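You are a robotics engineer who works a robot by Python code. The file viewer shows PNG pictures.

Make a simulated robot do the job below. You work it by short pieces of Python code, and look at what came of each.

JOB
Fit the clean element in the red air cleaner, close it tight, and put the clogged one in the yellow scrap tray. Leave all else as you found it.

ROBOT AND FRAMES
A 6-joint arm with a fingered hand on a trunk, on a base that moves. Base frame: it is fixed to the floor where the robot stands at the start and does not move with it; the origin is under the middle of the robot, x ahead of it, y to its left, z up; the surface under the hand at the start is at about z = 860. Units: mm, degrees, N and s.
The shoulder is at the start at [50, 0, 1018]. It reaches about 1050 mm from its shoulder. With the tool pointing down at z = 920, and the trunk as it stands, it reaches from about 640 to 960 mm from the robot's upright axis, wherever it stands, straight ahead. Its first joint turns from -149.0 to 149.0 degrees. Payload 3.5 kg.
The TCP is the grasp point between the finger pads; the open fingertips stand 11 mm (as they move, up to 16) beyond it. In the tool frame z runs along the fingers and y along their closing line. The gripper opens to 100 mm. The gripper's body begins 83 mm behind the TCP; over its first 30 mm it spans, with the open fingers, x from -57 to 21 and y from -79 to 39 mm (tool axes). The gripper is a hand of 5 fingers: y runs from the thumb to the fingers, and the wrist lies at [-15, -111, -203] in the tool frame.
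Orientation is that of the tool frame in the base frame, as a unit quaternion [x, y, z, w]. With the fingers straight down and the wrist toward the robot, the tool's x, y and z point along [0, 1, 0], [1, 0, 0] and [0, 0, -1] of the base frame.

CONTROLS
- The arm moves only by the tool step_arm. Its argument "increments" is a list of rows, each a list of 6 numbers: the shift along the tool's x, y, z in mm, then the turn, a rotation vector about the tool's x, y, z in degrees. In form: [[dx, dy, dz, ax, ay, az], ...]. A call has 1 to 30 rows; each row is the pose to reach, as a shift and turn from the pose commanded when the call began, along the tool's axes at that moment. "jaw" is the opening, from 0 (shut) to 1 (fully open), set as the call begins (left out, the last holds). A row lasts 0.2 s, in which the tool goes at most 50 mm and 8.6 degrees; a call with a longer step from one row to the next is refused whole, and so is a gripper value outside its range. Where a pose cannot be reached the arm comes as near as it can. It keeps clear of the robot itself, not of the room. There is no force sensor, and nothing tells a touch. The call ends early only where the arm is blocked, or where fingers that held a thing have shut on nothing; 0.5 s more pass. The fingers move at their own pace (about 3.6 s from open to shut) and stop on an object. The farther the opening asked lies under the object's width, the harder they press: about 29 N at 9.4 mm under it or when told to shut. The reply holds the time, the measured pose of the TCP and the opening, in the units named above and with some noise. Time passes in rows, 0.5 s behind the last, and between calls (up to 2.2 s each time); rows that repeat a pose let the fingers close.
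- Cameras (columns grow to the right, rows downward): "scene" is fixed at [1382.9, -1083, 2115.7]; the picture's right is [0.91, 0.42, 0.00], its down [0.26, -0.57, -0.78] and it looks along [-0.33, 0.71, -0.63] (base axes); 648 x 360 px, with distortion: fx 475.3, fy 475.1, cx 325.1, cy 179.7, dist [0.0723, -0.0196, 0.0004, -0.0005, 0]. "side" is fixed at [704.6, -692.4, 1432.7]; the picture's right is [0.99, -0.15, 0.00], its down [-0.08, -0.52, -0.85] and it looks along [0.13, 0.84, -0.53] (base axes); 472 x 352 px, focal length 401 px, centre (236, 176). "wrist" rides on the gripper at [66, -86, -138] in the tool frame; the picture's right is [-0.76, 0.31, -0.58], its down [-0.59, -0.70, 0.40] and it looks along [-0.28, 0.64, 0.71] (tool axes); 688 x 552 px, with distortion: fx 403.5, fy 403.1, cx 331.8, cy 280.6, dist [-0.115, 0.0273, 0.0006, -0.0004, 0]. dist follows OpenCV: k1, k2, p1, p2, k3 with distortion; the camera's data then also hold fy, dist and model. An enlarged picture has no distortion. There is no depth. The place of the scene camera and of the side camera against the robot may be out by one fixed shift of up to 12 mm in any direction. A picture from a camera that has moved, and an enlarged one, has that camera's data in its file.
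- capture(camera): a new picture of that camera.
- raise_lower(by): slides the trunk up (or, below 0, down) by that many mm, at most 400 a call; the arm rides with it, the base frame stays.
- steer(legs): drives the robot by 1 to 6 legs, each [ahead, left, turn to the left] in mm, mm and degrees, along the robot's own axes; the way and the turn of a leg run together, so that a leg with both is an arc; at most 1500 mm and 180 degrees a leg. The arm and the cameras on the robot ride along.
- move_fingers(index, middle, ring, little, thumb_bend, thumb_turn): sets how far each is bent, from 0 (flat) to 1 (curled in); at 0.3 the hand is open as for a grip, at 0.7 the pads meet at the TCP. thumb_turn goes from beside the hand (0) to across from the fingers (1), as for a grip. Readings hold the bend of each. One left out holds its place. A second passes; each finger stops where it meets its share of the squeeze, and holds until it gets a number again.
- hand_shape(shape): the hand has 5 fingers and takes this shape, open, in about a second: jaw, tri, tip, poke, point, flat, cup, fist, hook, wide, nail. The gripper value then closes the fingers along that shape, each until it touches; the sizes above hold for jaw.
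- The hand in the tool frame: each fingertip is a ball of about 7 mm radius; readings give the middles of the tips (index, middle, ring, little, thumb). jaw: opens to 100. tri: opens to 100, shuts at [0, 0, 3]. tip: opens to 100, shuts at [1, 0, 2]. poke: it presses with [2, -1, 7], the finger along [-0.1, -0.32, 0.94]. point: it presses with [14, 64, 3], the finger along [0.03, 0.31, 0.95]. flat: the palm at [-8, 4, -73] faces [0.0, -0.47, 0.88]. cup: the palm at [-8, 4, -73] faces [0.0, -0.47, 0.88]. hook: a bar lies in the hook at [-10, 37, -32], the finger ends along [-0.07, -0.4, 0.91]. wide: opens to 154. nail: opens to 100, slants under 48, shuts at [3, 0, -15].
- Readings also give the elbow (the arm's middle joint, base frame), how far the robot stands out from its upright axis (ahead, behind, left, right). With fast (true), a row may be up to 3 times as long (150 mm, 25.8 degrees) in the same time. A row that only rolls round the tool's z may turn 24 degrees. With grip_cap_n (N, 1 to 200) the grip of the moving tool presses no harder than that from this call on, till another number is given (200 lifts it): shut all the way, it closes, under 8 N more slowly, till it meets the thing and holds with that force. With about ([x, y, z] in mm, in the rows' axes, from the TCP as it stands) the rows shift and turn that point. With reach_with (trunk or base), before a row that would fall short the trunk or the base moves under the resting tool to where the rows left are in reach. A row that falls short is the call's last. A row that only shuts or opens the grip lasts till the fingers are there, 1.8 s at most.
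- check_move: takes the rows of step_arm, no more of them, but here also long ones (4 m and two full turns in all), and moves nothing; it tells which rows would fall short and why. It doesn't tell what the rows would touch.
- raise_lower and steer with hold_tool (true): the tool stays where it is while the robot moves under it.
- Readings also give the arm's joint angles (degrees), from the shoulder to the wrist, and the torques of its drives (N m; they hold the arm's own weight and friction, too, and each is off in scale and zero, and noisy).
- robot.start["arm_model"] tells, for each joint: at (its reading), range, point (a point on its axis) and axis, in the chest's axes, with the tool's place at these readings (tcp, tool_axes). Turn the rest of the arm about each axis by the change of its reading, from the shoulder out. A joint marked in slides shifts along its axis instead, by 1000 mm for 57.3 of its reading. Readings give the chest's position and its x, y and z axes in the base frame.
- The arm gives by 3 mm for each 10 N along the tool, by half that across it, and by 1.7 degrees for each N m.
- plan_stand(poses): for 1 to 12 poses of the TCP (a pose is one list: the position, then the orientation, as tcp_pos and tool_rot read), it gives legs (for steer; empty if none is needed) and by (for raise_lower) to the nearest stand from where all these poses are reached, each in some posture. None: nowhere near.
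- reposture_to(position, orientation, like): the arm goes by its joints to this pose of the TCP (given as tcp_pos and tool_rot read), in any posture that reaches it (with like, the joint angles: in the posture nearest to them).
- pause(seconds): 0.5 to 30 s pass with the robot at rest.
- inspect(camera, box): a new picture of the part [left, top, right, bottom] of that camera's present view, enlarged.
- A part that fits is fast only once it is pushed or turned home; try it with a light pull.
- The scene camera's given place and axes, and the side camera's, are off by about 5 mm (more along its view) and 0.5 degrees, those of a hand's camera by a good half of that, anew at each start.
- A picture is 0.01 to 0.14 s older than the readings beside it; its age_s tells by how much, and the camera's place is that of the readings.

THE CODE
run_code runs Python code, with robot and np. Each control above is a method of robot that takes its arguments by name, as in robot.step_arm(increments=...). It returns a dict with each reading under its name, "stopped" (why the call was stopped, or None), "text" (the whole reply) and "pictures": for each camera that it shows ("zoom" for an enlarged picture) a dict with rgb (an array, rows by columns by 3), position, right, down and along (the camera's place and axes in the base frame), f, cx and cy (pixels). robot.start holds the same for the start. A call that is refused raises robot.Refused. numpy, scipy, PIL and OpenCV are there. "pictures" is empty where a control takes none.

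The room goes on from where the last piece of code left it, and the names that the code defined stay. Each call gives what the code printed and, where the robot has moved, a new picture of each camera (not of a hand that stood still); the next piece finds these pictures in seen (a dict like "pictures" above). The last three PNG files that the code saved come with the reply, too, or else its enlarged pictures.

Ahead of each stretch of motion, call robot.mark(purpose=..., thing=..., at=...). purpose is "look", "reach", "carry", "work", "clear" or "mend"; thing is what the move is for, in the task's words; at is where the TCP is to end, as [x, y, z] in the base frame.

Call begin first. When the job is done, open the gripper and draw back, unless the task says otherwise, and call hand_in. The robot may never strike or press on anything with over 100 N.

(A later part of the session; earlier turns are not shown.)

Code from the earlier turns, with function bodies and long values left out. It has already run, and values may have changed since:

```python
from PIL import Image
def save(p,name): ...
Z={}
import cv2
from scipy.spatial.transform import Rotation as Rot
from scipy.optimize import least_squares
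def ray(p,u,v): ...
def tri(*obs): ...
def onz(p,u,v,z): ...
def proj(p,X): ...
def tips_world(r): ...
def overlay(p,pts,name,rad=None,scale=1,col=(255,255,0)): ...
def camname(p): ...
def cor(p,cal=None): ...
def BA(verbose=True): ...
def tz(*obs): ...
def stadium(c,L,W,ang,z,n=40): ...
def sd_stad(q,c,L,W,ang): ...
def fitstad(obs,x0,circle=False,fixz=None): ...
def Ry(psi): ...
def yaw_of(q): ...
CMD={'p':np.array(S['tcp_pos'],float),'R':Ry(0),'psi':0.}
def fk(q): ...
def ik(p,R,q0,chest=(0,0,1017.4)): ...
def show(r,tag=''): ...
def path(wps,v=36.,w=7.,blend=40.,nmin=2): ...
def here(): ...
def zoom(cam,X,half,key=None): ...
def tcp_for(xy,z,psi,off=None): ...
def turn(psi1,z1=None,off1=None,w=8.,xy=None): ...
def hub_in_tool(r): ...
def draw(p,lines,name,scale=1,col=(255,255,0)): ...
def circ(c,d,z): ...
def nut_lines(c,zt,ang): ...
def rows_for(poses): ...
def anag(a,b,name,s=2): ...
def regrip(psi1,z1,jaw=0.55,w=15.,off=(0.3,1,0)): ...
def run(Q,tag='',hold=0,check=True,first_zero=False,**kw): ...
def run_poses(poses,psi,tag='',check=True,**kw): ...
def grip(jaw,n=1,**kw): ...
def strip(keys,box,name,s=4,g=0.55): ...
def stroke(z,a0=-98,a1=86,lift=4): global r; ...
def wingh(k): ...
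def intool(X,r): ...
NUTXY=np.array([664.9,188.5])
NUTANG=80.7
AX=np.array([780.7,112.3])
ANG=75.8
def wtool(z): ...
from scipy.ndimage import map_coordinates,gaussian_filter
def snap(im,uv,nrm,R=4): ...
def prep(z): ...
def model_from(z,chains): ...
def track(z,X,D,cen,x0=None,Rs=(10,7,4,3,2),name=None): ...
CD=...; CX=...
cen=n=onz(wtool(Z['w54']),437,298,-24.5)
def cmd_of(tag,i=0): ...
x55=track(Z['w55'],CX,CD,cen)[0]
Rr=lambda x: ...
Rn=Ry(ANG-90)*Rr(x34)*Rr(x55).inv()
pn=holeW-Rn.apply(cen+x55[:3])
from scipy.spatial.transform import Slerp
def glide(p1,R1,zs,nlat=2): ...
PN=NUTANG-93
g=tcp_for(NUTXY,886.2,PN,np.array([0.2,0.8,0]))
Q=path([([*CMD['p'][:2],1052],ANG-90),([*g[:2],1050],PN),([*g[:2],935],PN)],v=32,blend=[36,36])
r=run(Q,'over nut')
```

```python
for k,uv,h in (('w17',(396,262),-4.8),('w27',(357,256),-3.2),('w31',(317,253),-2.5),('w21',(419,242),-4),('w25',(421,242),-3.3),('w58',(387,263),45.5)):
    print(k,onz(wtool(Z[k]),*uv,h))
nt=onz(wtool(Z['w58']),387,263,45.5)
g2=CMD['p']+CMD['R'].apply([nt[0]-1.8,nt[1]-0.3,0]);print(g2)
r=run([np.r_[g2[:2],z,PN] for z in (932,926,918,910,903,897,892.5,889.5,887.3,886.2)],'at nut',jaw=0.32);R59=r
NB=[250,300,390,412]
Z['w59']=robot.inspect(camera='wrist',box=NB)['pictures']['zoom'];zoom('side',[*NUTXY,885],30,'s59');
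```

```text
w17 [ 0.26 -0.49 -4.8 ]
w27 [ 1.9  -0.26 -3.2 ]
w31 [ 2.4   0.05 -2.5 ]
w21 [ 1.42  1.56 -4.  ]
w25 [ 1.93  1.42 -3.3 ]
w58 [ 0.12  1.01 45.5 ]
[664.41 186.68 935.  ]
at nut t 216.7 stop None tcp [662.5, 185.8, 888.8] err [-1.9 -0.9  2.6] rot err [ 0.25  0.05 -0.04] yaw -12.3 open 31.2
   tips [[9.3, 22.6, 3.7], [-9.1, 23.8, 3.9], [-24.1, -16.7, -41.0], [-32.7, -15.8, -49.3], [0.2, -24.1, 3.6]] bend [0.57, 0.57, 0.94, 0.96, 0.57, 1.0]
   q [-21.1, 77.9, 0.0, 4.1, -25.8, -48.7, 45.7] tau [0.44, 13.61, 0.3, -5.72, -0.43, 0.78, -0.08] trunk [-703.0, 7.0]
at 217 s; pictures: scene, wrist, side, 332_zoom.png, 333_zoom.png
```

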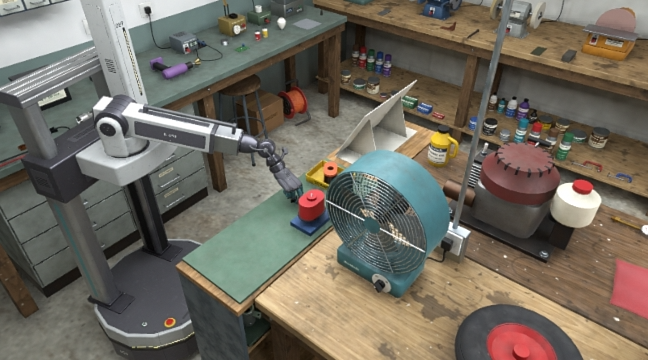

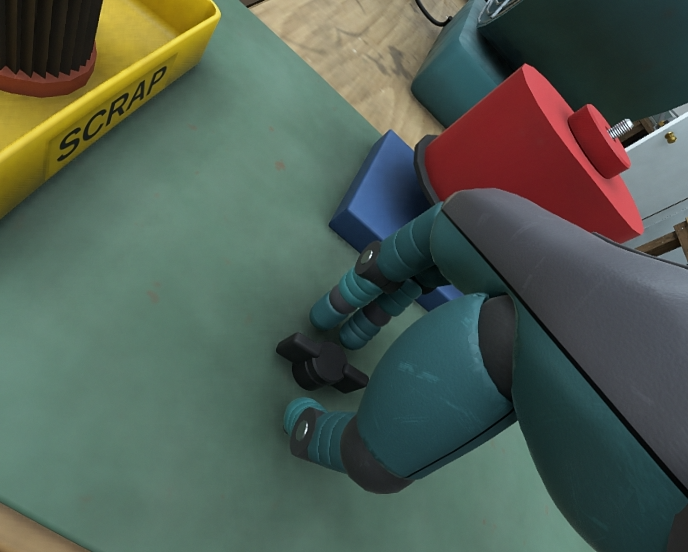

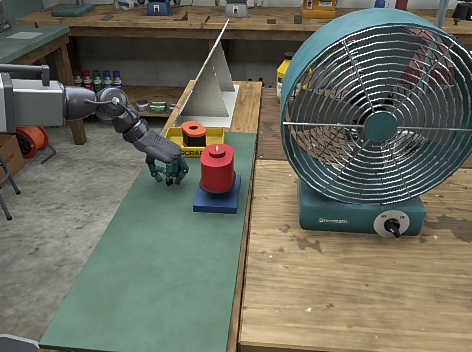

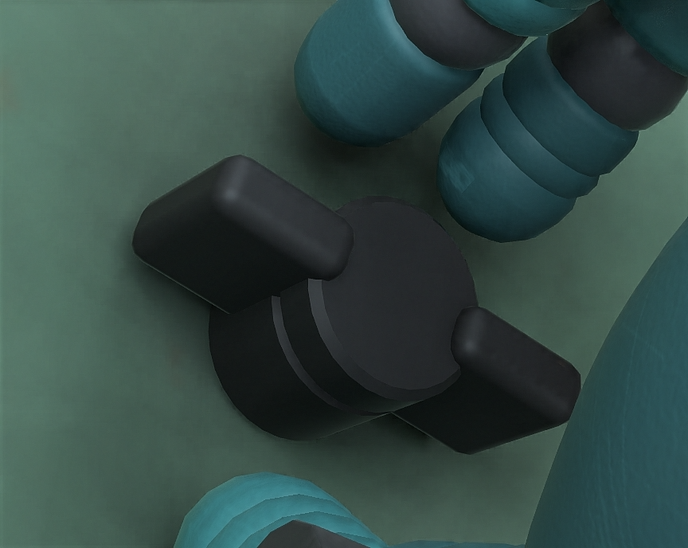

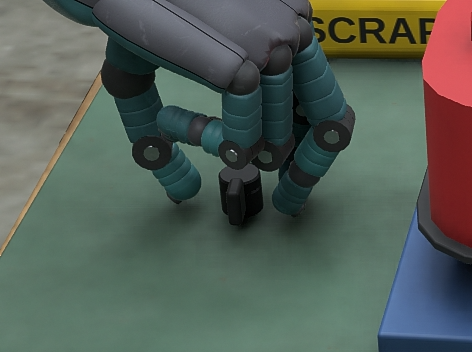

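```python
print(tz(('w59',393,296),('s59',238,172)))
r=run([np.r_[g2[:2],884.2,PN]],'grip nut',hold=5,jaw=0,grip_cap_n=12);R60=r
Z['w60']=robot.inspect(camera='wrist',box=NB)['pictures']['zoom'];zoom('side',[*NUTXY,885],30,'s60');
```

```text
(array([664.2, 188.1, 890.3]), [0.1, 0.1])
grip nut t 218.4 stop None tcp [665.3, 186.7, 884.5] err [0.9 0.  0.3] rot err [ 0.25  0.05 -0.04] yaw -12.3 open 13.3
   tips [[8.7, 14.5, 4.7], [-7.6, 11.9, 3.9], [-23.0, -18.4, -44.6], [-31.5, -16.5, -53.2], [0.4, -12.7, 1.8]] bend [0.65, 0.66, 0.96, 0.99, 0.65, 1.0]
   q [-21.0, 77.6, 0.0, 4.1, -25.9, -48.4, 45.7] tau [0.12, 13.88, 0.54, -5.37, -0.37, 0.78, -0.11] trunk [-703.0, 7.0]
at 218 s; pictures: scene, wrist, side, 337_zoom.png, 338_zoom.png
```

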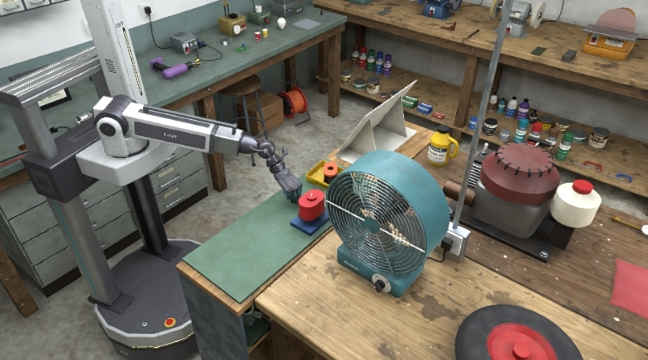

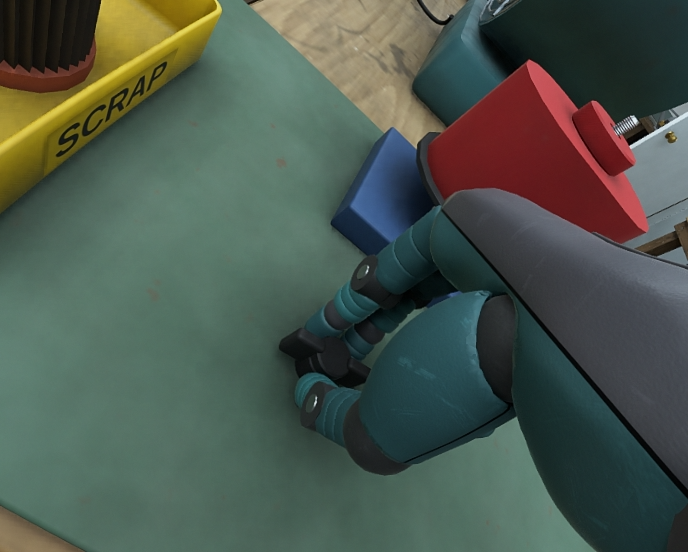

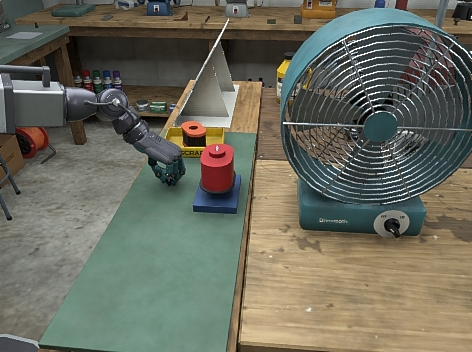

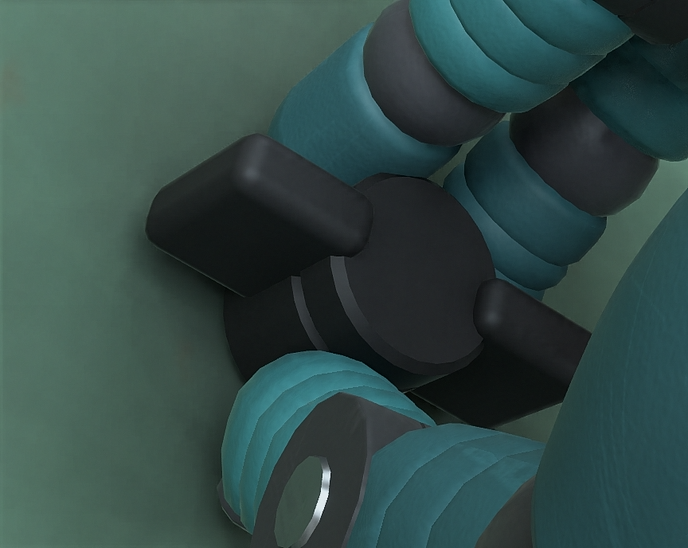

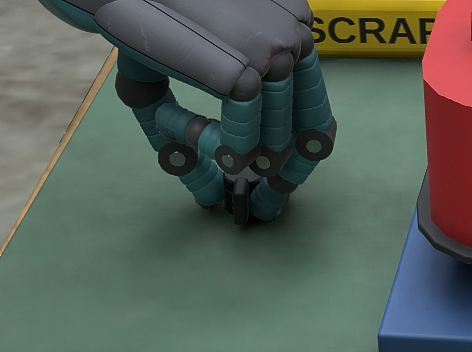

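```python
g=tcp_for(AX,1029,84,np.array([0.3,0.8,0]))-[0.9,-1.0,0]
robot.mark(purpose='carry',thing='wing nut of the red air cleaner',at=[781,112,1017])
Q=path([([*g2[:2],1050],5),([*g[:2],1052],74),(g,84)],v=30,w=8,blend=[60,14]);print(Q)
r=run(Q,'nut over stud');R61=r
Z['w61']=robot.inspect(camera='wrist',box=NB)['pictures']['zoom'];zoom('side',[779,112,1000],30,'s61');zoom('scene',[779,112,1000],25,'c61');
```

```text
[[ 664.41  186.68  895.5   -11.12]
 [ 664.41  186.68  918.09   -8.76]
 [ 664.41  186.68  946.33   -5.82]
 [ 664.41  186.68  974.57   -2.87]
 [ 665.07  186.26 1002.78    0.47]
 [ 672.02  181.8  1027.57    7.19]
 [ 682.41  175.13 1040.51   14.72]
 [ 693.9   167.75 1047.12   22.25]
 [ 706.02  159.97 1050.18   29.78]
 [ 718.54  151.93 1050.94   37.31]
 [ 731.16  143.83 1051.15   44.84]
 [ 743.78  135.73 1051.37   52.37]
 [ 756.39  127.64 1051.59   59.9 ]
 [ 768.99  119.55 1051.78   67.43]
 [ 778.05  113.74 1047.05   74.96]
 [ 780.01  112.47 1035.93   80.99]
 [ 780.01  112.47 1029.     84.  ]]
nut over stud t 222.4 stop None tcp [781.1, 110.3, 1029.0] err [ 1.1 -2.2  0. ] rot err [-0.1   0.35  0.16] yaw 84.2 open 9.7
   tips [[8.0, 11.9, 2.6], [-9.1, 10.9, 2.8], [-22.4, -18.4, -55.2], [-31.8, -17.0, -63.6], [-1.0, -13.5, 3.4]] bend [0.66, 0.67, 1.0, 1.0, 0.66, 1.0]
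   q [0.1, 92.1, 0.0, 14.7, 36.7, -88.5, -83.9] tau [0.64, 19.08, 0.32, 0.92, 0.77, 0.18, 0.02] trunk [-703.0, 7.0]
at 222 s; pictures: scene, wrist, side, 342_zoom.png, 343_zoom.png, 344_zoom.png
```

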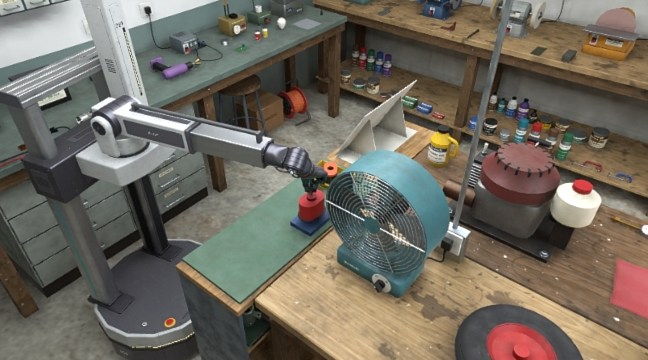

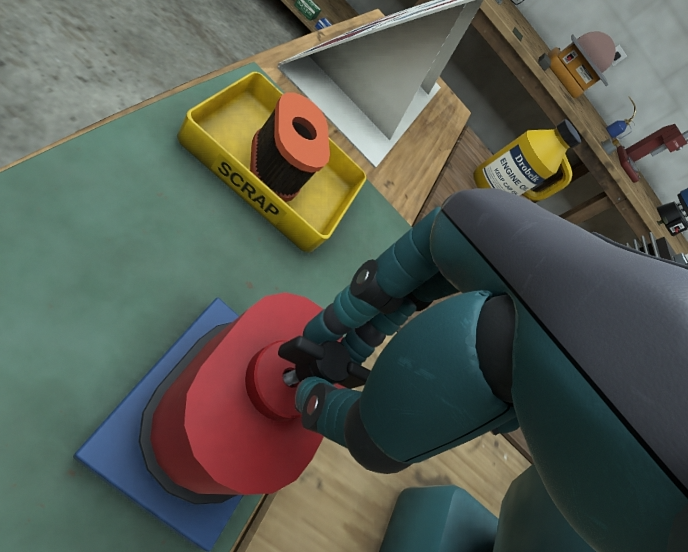

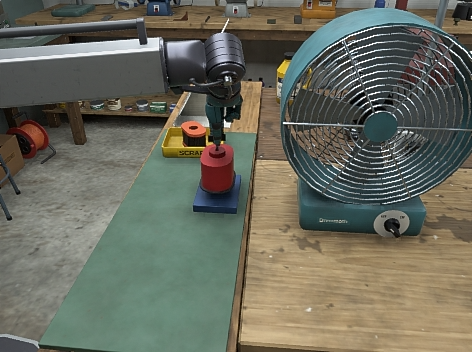

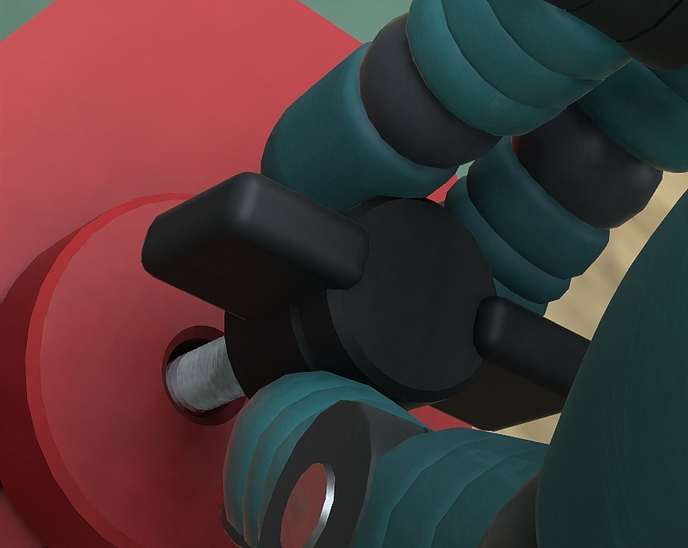

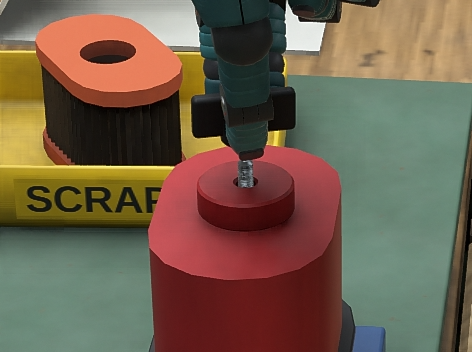

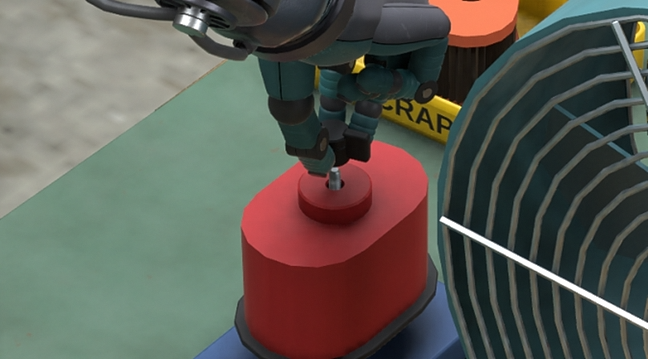

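```python
def bright(k,name,g=0.5,s=1,box=None):
    im=Z[k]['rgb'] if box is None else Z[k]['rgb'][box[1]:box[3],box[0]:box[2]]
    Image.fromarray(cv2.resize((255*(im/255.)**g).astype(np.uint8),None,fx=s,fy=s,interpolation=cv2.INTER_CUBIC)).save(name)
bright('w61','a.png');bright('s61','b.png',0.6,5,(180,70,310,200));bright('c61','c.png',0.6,7,(285,110,385,200))
```

```text
at 222 s; pictures: a.png, b.png, c.png
```

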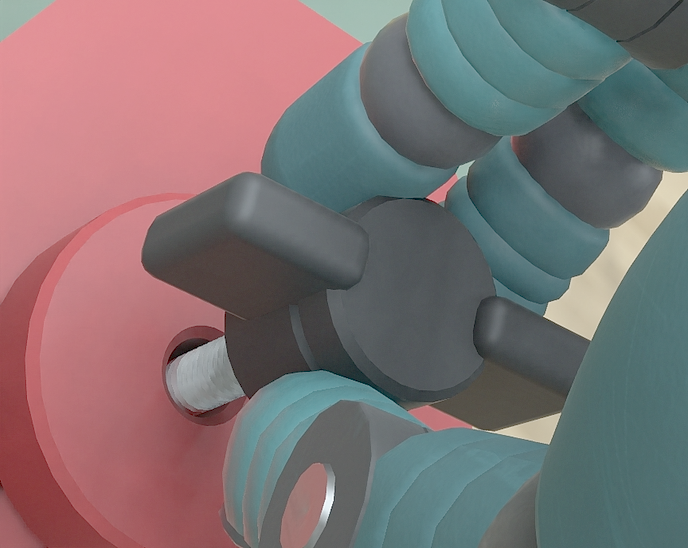

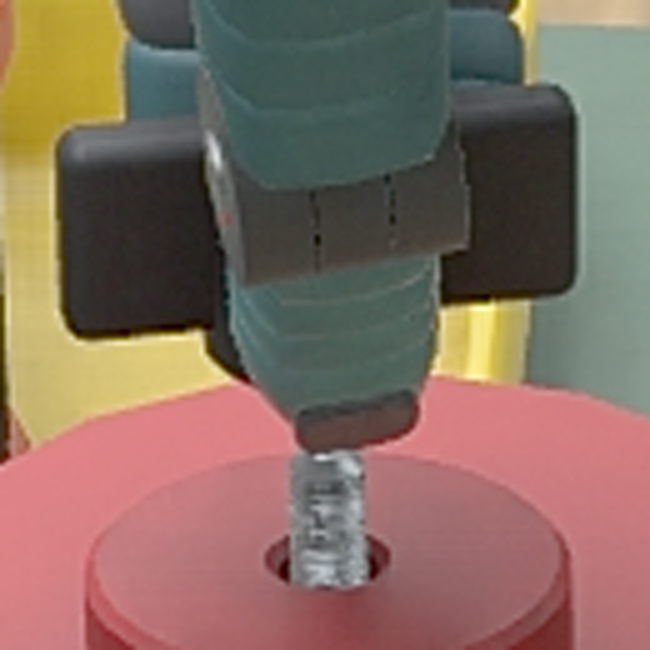

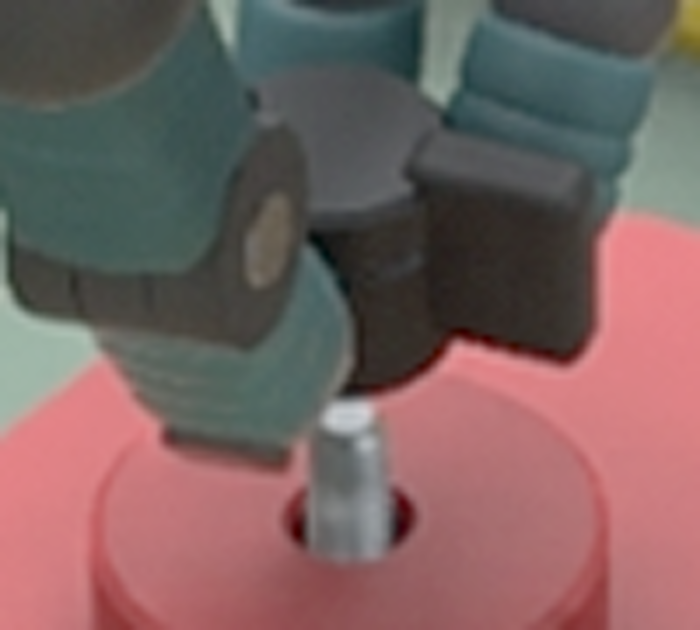

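```python
def nut_sdf(Pn,sh):
    Rh,H,Lw,Tw,top,bot,rr,Rl=sh   # nut frame: origin at the hub's top centre, z up, x along the wings
    rad=np.hypot(Pn[...,0],Pn[...,1]);z=Pn[...,2]
    def cyl(R,z0,z1,e=0.7):
        a=rad-(R-e);b=np.abs(z-(z0+z1)/2)-((z1-z0)/2-e);return np.hypot(np.maximum(a,0),np.maximum(b,0))+np.minimum(np.maximum(a,b),0)-e
    q=np.abs(Pn-np.array([0,0,(top+bot)/2]))-(np.array([Lw,Tw,(top-bot)/2])-rr)
    box=np.linalg.norm(np.maximum(q,0),axis=-1)+np.minimum(q.max(-1),0)-rr
    return np.minimum(np.minimum(cyl(Rh,-6,0),cyl(Rl,-H,-5)),box)
def sil(z,chains,R=3,step=7,gam=0.5):
    im=gaussian_filter(255*(z['rgb']/255.)**gam,(0.7,0.7,0));out=[]
    for pts in chains:
        pts=np.array(pts,float)
        for a,b in zip(pts[:-1],pts[1:]):
            l=np.linalg.norm(b-a);n=np.array([-(b-a)[1],(b-a)[0]])/l;m=max(1,int(l/step))
            uv=a+((np.arange(m)+.5)/m)[:,None]*(b-a);q,ok=snap(im,uv,[n]*len(uv),R);out+=list(q[ok])
    return np.array(out)
def rays(p,uv): 
    rr=[ray(p,*q) for q in uv];return np.array([a for a,b in rr]),np.array([b for a,b in rr])
def sil_res(O,Dd,pos,Rm,sh):
    o=Rm.inv().apply(O-pos);d=Rm.inv().apply(Dd);t0=-((o-[0,0,-8])*d).sum(1)
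    t=t0[:,None]+np.linspace(-24,24,241)[None]
    return nut_sdf(o[:,None]+t[...,None]*d[:,None],sh).min(1)
def circ_res(O,Dd,pos,Rm,R,z):
    o=Rm.inv().apply(O-pos);d=Rm.inv().apply(Dd);X=o+d*((z-o[:,2])/d[:,2])[:,None];return np.hypot(X[:,0],X[:,1])-R
def wcmd(z,p_,R_):
    q=dict(wtool(z));q['position']=p_+R_.apply(q['position'])
    for k in ('right','down','along'): q[k]=R_.apply(q[k])
    return q
def nutR(x): return Rot.from_rotvec([x[3],x[4],0],degrees=True)*Rot.from_euler('z',x[5],degrees=True)
u59=sil(Z['w59'],[[(320,203),(255,161),(240,155),(222,160),(150,204),(137,219),(133,243),(140,260),(205,303)],[(209,330),(218,372),(243,413),(275,436),(303,440),(345,428),(380,416)],[(440,441),(465,453),(480,452),(555,428)],[(572,365),(485,313)],[(476,285),(462,245),(432,213),(395,197),(365,198),(338,209)]])
c59=sil(Z['w59'],[[(308,285),(312,320),(335,362),(370,392),(410,400)]],R=4)
u31=sil(Z['w31'],[[(290,170),(238,105),(226,98),(210,101),(148,143),(138,157),(140,173),(183,229)],[(174,257),(171,295),(183,331),(207,358),(235,369),(262,365),(283,358)],[(335,419),(348,427),(425,406),(441,393),(447,373),(440,357),(390,295)],[(385,270),(378,230),(358,196),(330,177),(300,173)]])
c31=sil(Z['w31'],[[(253,214),(249,250),(258,287),(280,320),(310,337),(340,336)]],R=4)
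p59=wcmd(Z['w59'],np.array([664,186.3,887.3]),cmd_of('at nut',1)[1]);p31=wcmd(Z['w31'],np.array([665,185,887.3]),cmd_of('nut down')[1])
A=[(rays(p59,u59),rays(p59,c59)),(rays(p31,u31),rays(p31,c31))]
def f(x):
    sh=x[8:];res=[]
    for i,(a,b) in enumerate(A):
        pos=np.r_[x[4*i:4*i+3]];Rm=nutR([0,0,0,0,0,x[4*i+3]])
        res+=[sil_res(*a,pos,Rm,sh),circ_res(*b,pos,Rm,sh[0],-0.8),[(pos[2]-890)*1.0]]
    return np.concatenate(res)
s=least_squares(f,np.r_[664.5,188.3,890,80.7,664.5,188.3,890,80.7,9,17.3,20,3,2,-14,2,8.8],loss='soft_l1',f_scale=0.1,diff_step=1e-5)
SH=s.x[8:];print(s.x,np.std(s.fun))
B=lambda pts,box,sc:[((u+.5)/sc-.5+box[0],(v+.5)/sc-.5+box[1]) for u,v in pts]
u61=sil(Z['w61'],[[(335,211),(262,175),(247,172),(232,176),(162,214),(148,229),(141,258),(146,270),(218,306)],[(225,320),(227,352),(242,388)],[(445,413),(490,429),(505,428),(555,413)],[(583,338),(503,298)],[(493,275),(478,243),(452,214),(420,198),(385,196),(350,209)]])
c61=sil(Z['w61'],[[(328,295),(333,325),(355,364),(387,393),(422,403),(452,398)]],R=4)
us=sil(Z['s61'],[B(c_,(180,70),5) for c_ in [[(190,117),(75,127),(58,143),(62,315),(80,337),(195,329)],[(207,345),(220,368),(242,380)],[(450,302),(560,294),(577,275),(577,105),(558,86),(455,93)]]],R=2,step=2.5,gam=.8)
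uc=sil(Z['c61'],[B(c_,(285,110),7) for c_ in [[(290,72),(340,64),(390,74),(435,105)],[(460,130),(578,165)],[(597,250),(596,330),(574,362),(460,337)],[(440,355),(410,380),(365,393)]]],R=2,step=2.5,gam=.8)
pw=wcmd(Z['w61'],CMD['p'],CMD['R'])
a=rays(pw,u61);b=rays(pw,c61);rs=rays(cor(Z['s61']),us);rc=rays(cor(Z['c61']),uc)
s=least_squares(lambda x:np.r_[sil_res(*a,x[:3],nutR(x),SH),circ_res(*b,x[:3],nutR(x),SH[0],-0.8)],[780,113,1033,0.1,0.1,182],loss='soft_l1',f_scale=0.1,x_scale=1,jac='3-point');xw=s.x
print('wrist only',xw,np.std(s.fun),'bottom',xw[:3]+nutR(xw).apply([0,0,-SH[1]]))
s=least_squares(lambda x:np.r_[sil_res(*rs,x[:3],nutR(x),SH),sil_res(*rc,x[:3],nutR(x),SH)],xw,loss='soft_l1',f_scale=0.2,jac='3-point');xf=s.x
print('fixed',xf,np.std(s.fun),'bottom',xf[:3]+nutR(xf).apply([0,0,-SH[1]]))
print('stud fixed',tz(('s29',245.5,158.5),('c61',*B([(348,415)],(285,110),7)[0])))
print('hole wrist',onz(pw,206,376,998.7))
```

```text
[665.35 186.23 890.04  80.69 664.98 187.05 889.97  80.94   8.91  17.75
  20.1    3.11   2.17 -14.78   2.25   9.04] 0.07001100685300535
wrist only [ 780.    113.04 1034.8     1.85    0.6   183.53] 0.06675098674812109 bottom [ 779.81  113.61 1017.06]
fixed [ 780.58  110.18 1036.26    2.62    1.7   185.64] 0.1265395461476967 bottom [ 780.05  110.99 1018.53]
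stud fixed (array([ 780.8,  112.1, 1009.2]), [0.1, 0.1])
hole wrist [779.81 114.06 998.7 ]
at 222 s; pictures: none, as the robot has not moved
```

```python
bot=np.array([779.81,113.61,1017.6]);dR=Rot.from_rotvec([-2.1,-1.0,0],degrees=True)
Rn=dR*CMD['R'];pn=bot+[0.35,0.65,0]+dR.apply(CMD['p']-bot);print(pn)
r=run_poses(glide(pn,Rn,[1027,1024,1021.5,1019.5,1017.5,1015.5,1013.6]),84,'nut on stud');R62=r
Z['w62']=robot.inspect(camera='wrist',box=NB)['pictures']['zoom'];zoom('side',[779,112,1000],30,'s62');zoom('scene',[779,112,1000],25,'c62');
bright('w62','a.png');strip(['s25','s62'],(180,100,310,215),'b.png',4);strip(['c25','c62'],(285,120,395,225),'c.png',4)
```

```text
[ 780.17  113.54 1029.04]
nut on stud t 224.3 stop None tcp [780.4, 112.5, 1014.7] err [ 0.2 -1.   1.1] rot err [ 0.09 -0.04  0.15] yaw 84.1 open 9.8
   tips [[8.0, 11.9, 2.6], [-9.1, 10.9, 2.8], [-22.4, -18.4, -55.2], [-31.8, -17.0, -63.6], [-1.0, -13.5, 3.4]] bend [0.66, 0.67, 1.0, 1.0, 0.66, 1.0]
   q [-0.5, 91.3, 0.0, 14.4, 34.8, -86.3, -84.7] tau [0.75, 15.85, 0.6, -0.39, 0.62, -0.05, -0.2] trunk [-703.0, 7.0]
at 224 s; pictures: scene, wrist, side, a.png, b.png, c.png
```

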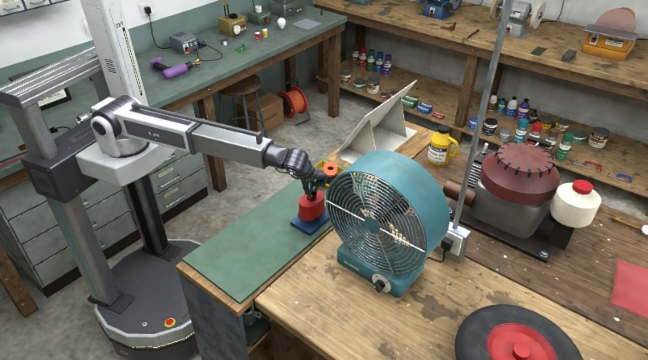

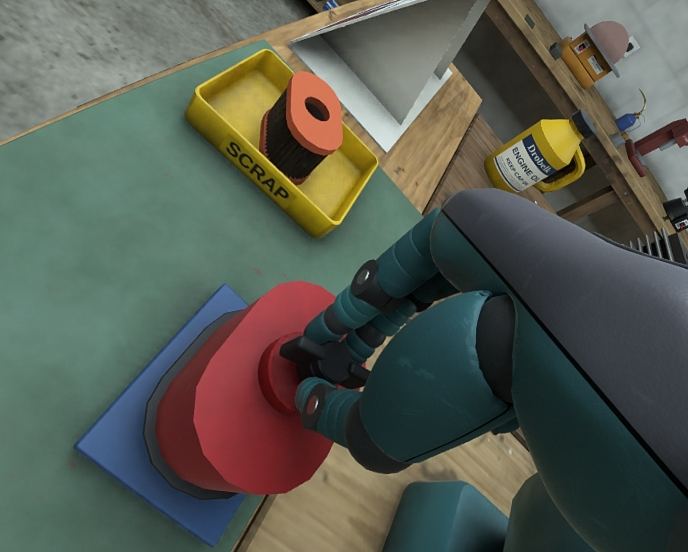

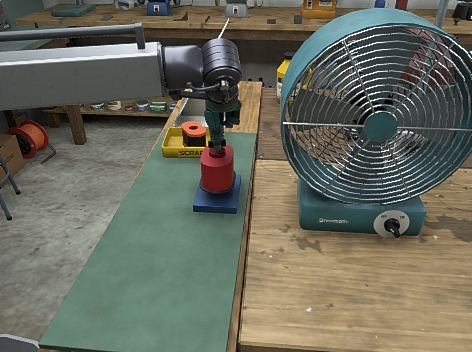

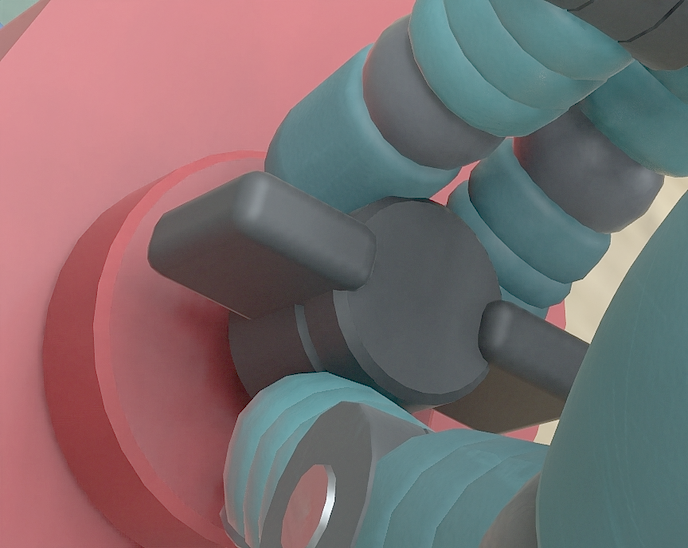

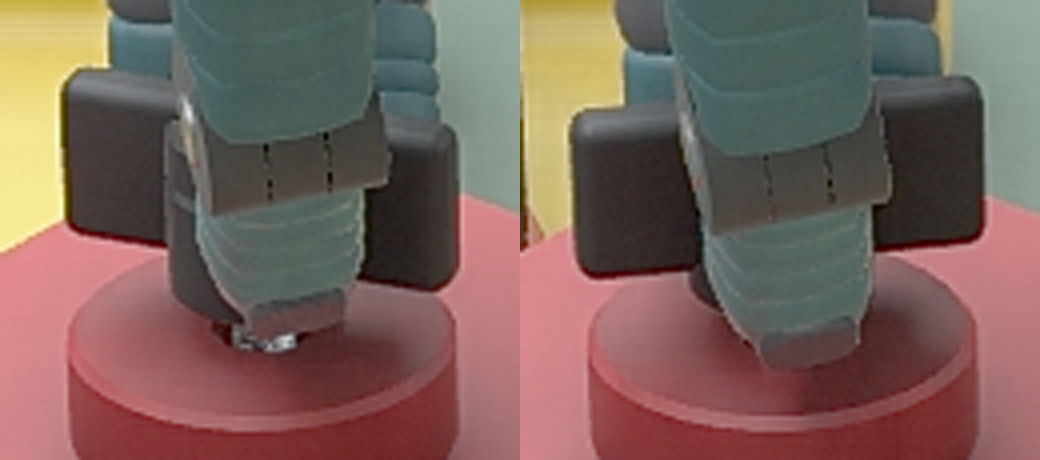

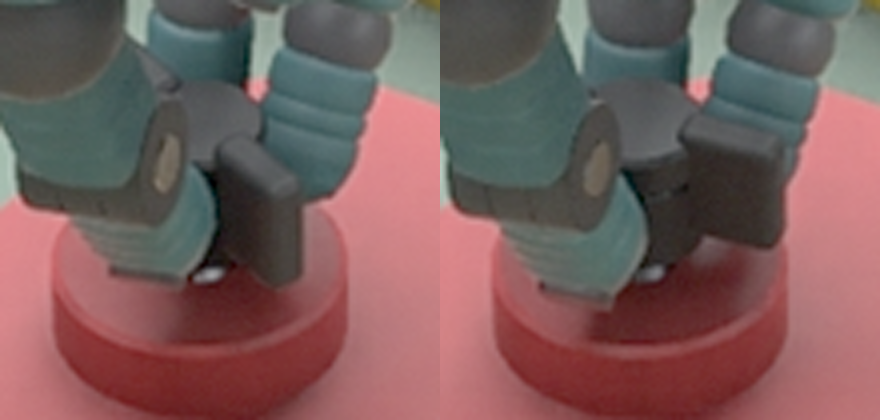

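```python
NX=np.array([780.2,113.8])
def screw(dpsi,dz,w=8.3,axis=None):
    axis=NX if axis is None else axis
    n=2
    while True:
        k=np.arange(n);pr=np.minimum(1,np.minimum(k+1,n-k)/2.)
        if pr.sum()*w>=abs(dpsi): break
        n+=1
    A_=np.r_[axis,0];out=[]
    for t in np.cumsum(pr)/pr.sum():
        Rz=Rot.from_euler('z',dpsi*t,degrees=True);out.append((A_+Rz.apply(CMD['p']-A_)+[0,0,dz*t],Rz*CMD['R']))
    return run_poses(out,CMD['psi']+dpsi,'screw')
robot.mark(purpose='work',thing='wing nut of the red air cleaner',at=[780,113,1013])
r=screw(-180,-0.7);R63=r
Z['w63']=robot.inspect(camera='wrist',box=NB)['pictures']['zoom'];zoom('side',[779,112,1000],30,'s63');zoom('scene',[779,112,1000],25,'c63');
bright('w63','a.png');strip(['s62','s63'],(180,100,310,215),'b.png',4);strip(['c62','c63'],(285,120,395,225),'c.png',4)
```

```text
screw t 229.3 stop None tcp [781.7, 113.0, 1013.1] err [ 1.5 -1.1  0.2] rot err [-0.1  -0.07 -0.19] yaw -96.2 open 12.5
   tips [[8.1, 10.2, 2.6], [-9.1, 10.9, 2.8], [-22.4, -18.4, -55.2], [-31.8, -17.0, -63.6], [0.9, -13.1, 3.2]] bend [0.68, 0.68, 1.0, 1.0, 0.66, 1.0]
   q [-16.5, 91.1, 0.0, 16.2, -32.8, -104.7, 107.6] tau [1.37, 17.8, 0.42, -0.3, -0.91, -0.17, -0.06] trunk [-703.0, 7.0]
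at 229 s; pictures: scene, wrist, side, a.png, b.png, c.png
```

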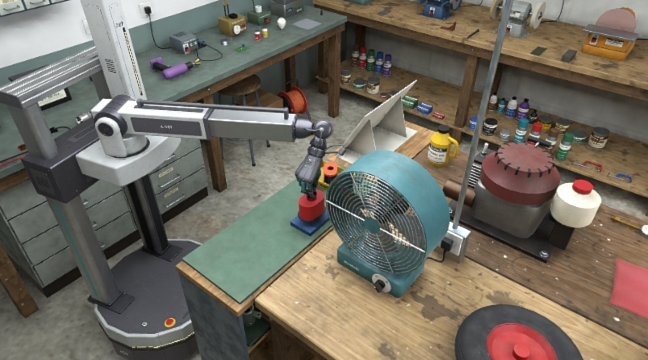

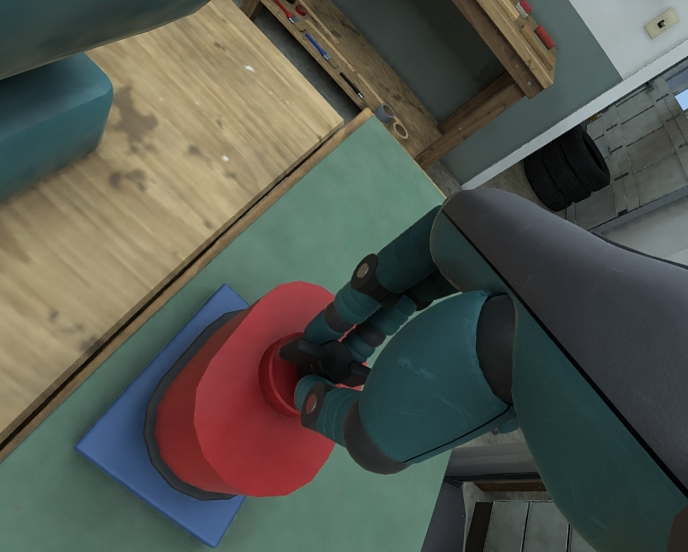

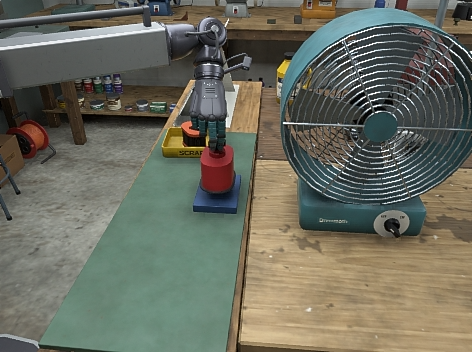

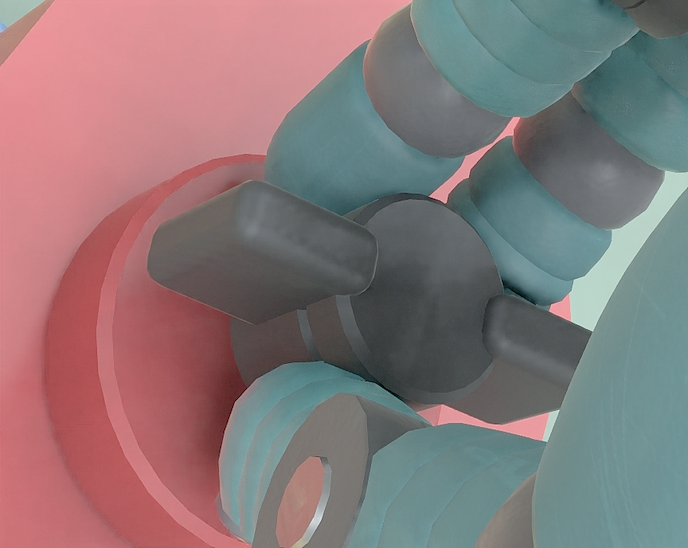

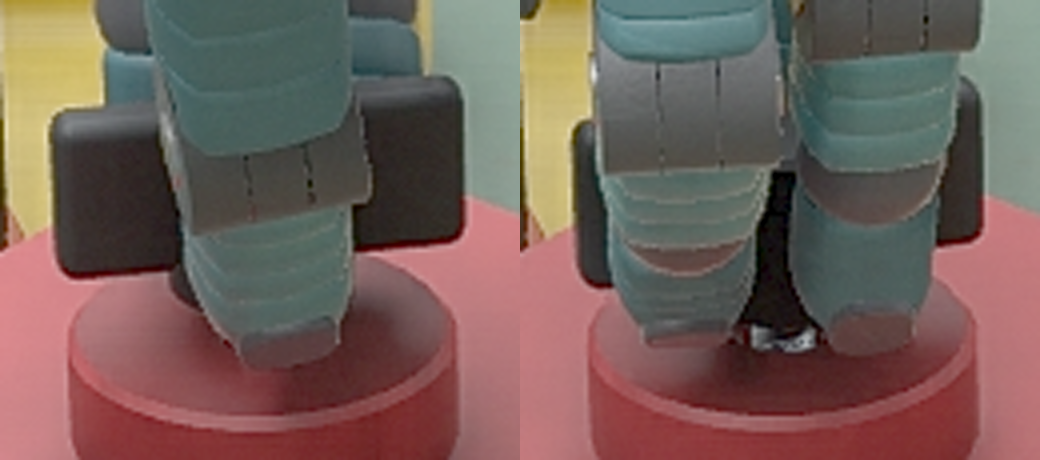

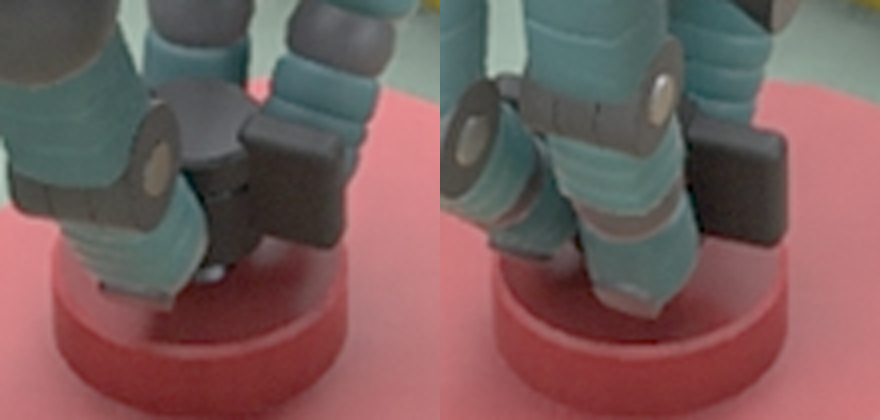

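```python
NX=np.array([780.5,113.5])
def wingh2(k):
    im=Z[k]['rgb'].astype(float);out=[]
    for x0,x1 in((203,212),(282,290)):
        y0,y1=150,188
        c=im[y0:y1,x0:x1,0].mean(1);d=np.diff(c);i=d.argmax();lo=max(i-2,0);w=np.clip(d[lo:i+3],0,None);out.append(y0+(w*np.arange(lo,lo+len(w))).sum()/w.sum())
    m=np.mean(out)
    return dict(px=np.round(out,2),turns_left=round(1.23+(173.07-m)/2.2,2))
print(wingh2('s18'),wingh2('s25'),wingh2('s62'))
k=63;zz=1015.3
def back_cw(z,a0=86):
    global r,k
    robot.mark(purpose='reach',thing='wing nut of the red air cleaner',at=[781,113,round(z)])
    r=regrip(a0,z,off=(0.2,0.4,0));k+=1
    zoom('side',[779,112,1000],30,'s%d'%k);Z['w%d'%k]=robot.inspect(camera='wrist',box=NB)['pictures']['zoom']
    h=wingh2('s%d'%k);print(k,h);return h['turns_left']
def fwd_cw(d=-182,cap=14):
    global r
    robot.mark(purpose='work',thing='wing nut of the red air cleaner',at=[781,113,round(CMD['p'][2]-0.6)])
    r=grip(0,grip_cap_n=cap);assert r['opening']<17 and abs(r['fingertips'][0][1]-r['fingertips'][1][1])<7
    r=screw(d,d/300)
t1=back_cw(zz)
assert 4.3<t1<4.8
fwd_cw();zz-=0.5
t2=back_cw(zz)
bright('w%d'%k,'a.png');strip(['s62','s%d'%(k-1),'s%d'%k],(180,100,310,215),'b.png',3)
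```

```text
{'px': array([167.56, 178.53]), 'turns_left': np.float64(1.24)} {'px': array([158.96, 171.76]), 'turns_left': np.float64(4.73)} {'px': array([168.25, 160.62]), 'turns_left': np.float64(5.16)}
back t 234.0 stop None tcp [781.7, 111.2, 1014.9] err [ 1.  -1.9 -0.4] rot err [ 0.11 -0.23  0.33] yaw 86.3 open 56.9
   tips [[8.3, 33.4, 3.9], [-8.5, 35.1, 4.0], [-23.8, -16.4, -41.0], [-33.6, -15.8, -49.4], [0.2, -34.5, 2.9]] bend [0.48, 0.48, 0.94, 0.96, 0.47, 1.0]
   q [0.1, 90.9, 0.0, 14.8, 37.0, -88.3, -86.7] tau [0.68, 18.99, -0.1, 0.85, 0.76, 0.03, -0.17] trunk [-703.0, 7.0]
64 {'px': array([170.35, 160.81]), 'turns_left': np.float64(4.64)}
grip 0.00 t 237.1 stop None tcp [782.3, 111.4, 1015.3] err [ 1.6 -1.7  0. ] rot err [ 0.11 -0.12  0.22] yaw 86.2 open 11.7
   tips [[8.5, 13.4, 3.1], [-7.3, 11.6, 3.5], [-22.5, -18.5, -47.7], [-31.2, -18.7, -57.1], [0.3, -13.1, 2.0]] bend [0.66, 0.66, 0.98, 1.0, 0.65, 1.0]
   q [0.1, 90.9, 0.0, 14.8, 37.0, -88.3, -86.6] tau [0.69, 19.33, 0.43, -0.45, 0.88, -0.12, -0.1] trunk [-703.0, 7.0]
screw t 242.2 stop None tcp [780.7, 113.6, 1013.6] err [ 0.4 -0.3 -1.1] rot err [0.23 0.1  0.04] yaw -96.0 open 11.4
   tips [[9.2, 11.6, 3.8], [-9.0, 10.4, 4.3], [-23.0, -19.3, -54.5], [-32.0, -17.4, -62.9], [0.0, -12.8, 0.9]] bend [0.68, 0.66, 1.0, 1.0, 0.66, 1.0]
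   q [-17.1, 90.9, 0.0, 16.2, -34.6, -104.4, 108.2] tau [2.28, 20.7, 0.98, 2.39, -1.7, 0.23, 0.06] trunk [-703.0, 7.0]
back t 246.8 stop None tcp [781.9, 111.8, 1014.5] err [ 1.2 -1.3 -0.3] rot err [0.   0.   0.33] yaw 86.3 open 57.9
   tips [[8.7, 35.3, 4.8], [-9.3, 35.2, 4.6], [-22.7, -17.2, -41.3], [-33.2, -16.2, -49.0], [-0.3, -36.1, 2.7]] bend [0.48, 0.48, 0.94, 0.96, 0.47, 1.0]
   q [0.1, 90.9, 0.0, 14.9, 37.0, -88.5, -86.6] tau [0.24, 19.52, 0.62, 0.45, 0.76, 0.1, -0.14] trunk [-703.0, 7.0]
65 {'px': array([172.43, 161.  ]), 'turns_left': np.float64(4.12)}
at 247 s; pictures: scene, wrist, side, a.png, b.png
```

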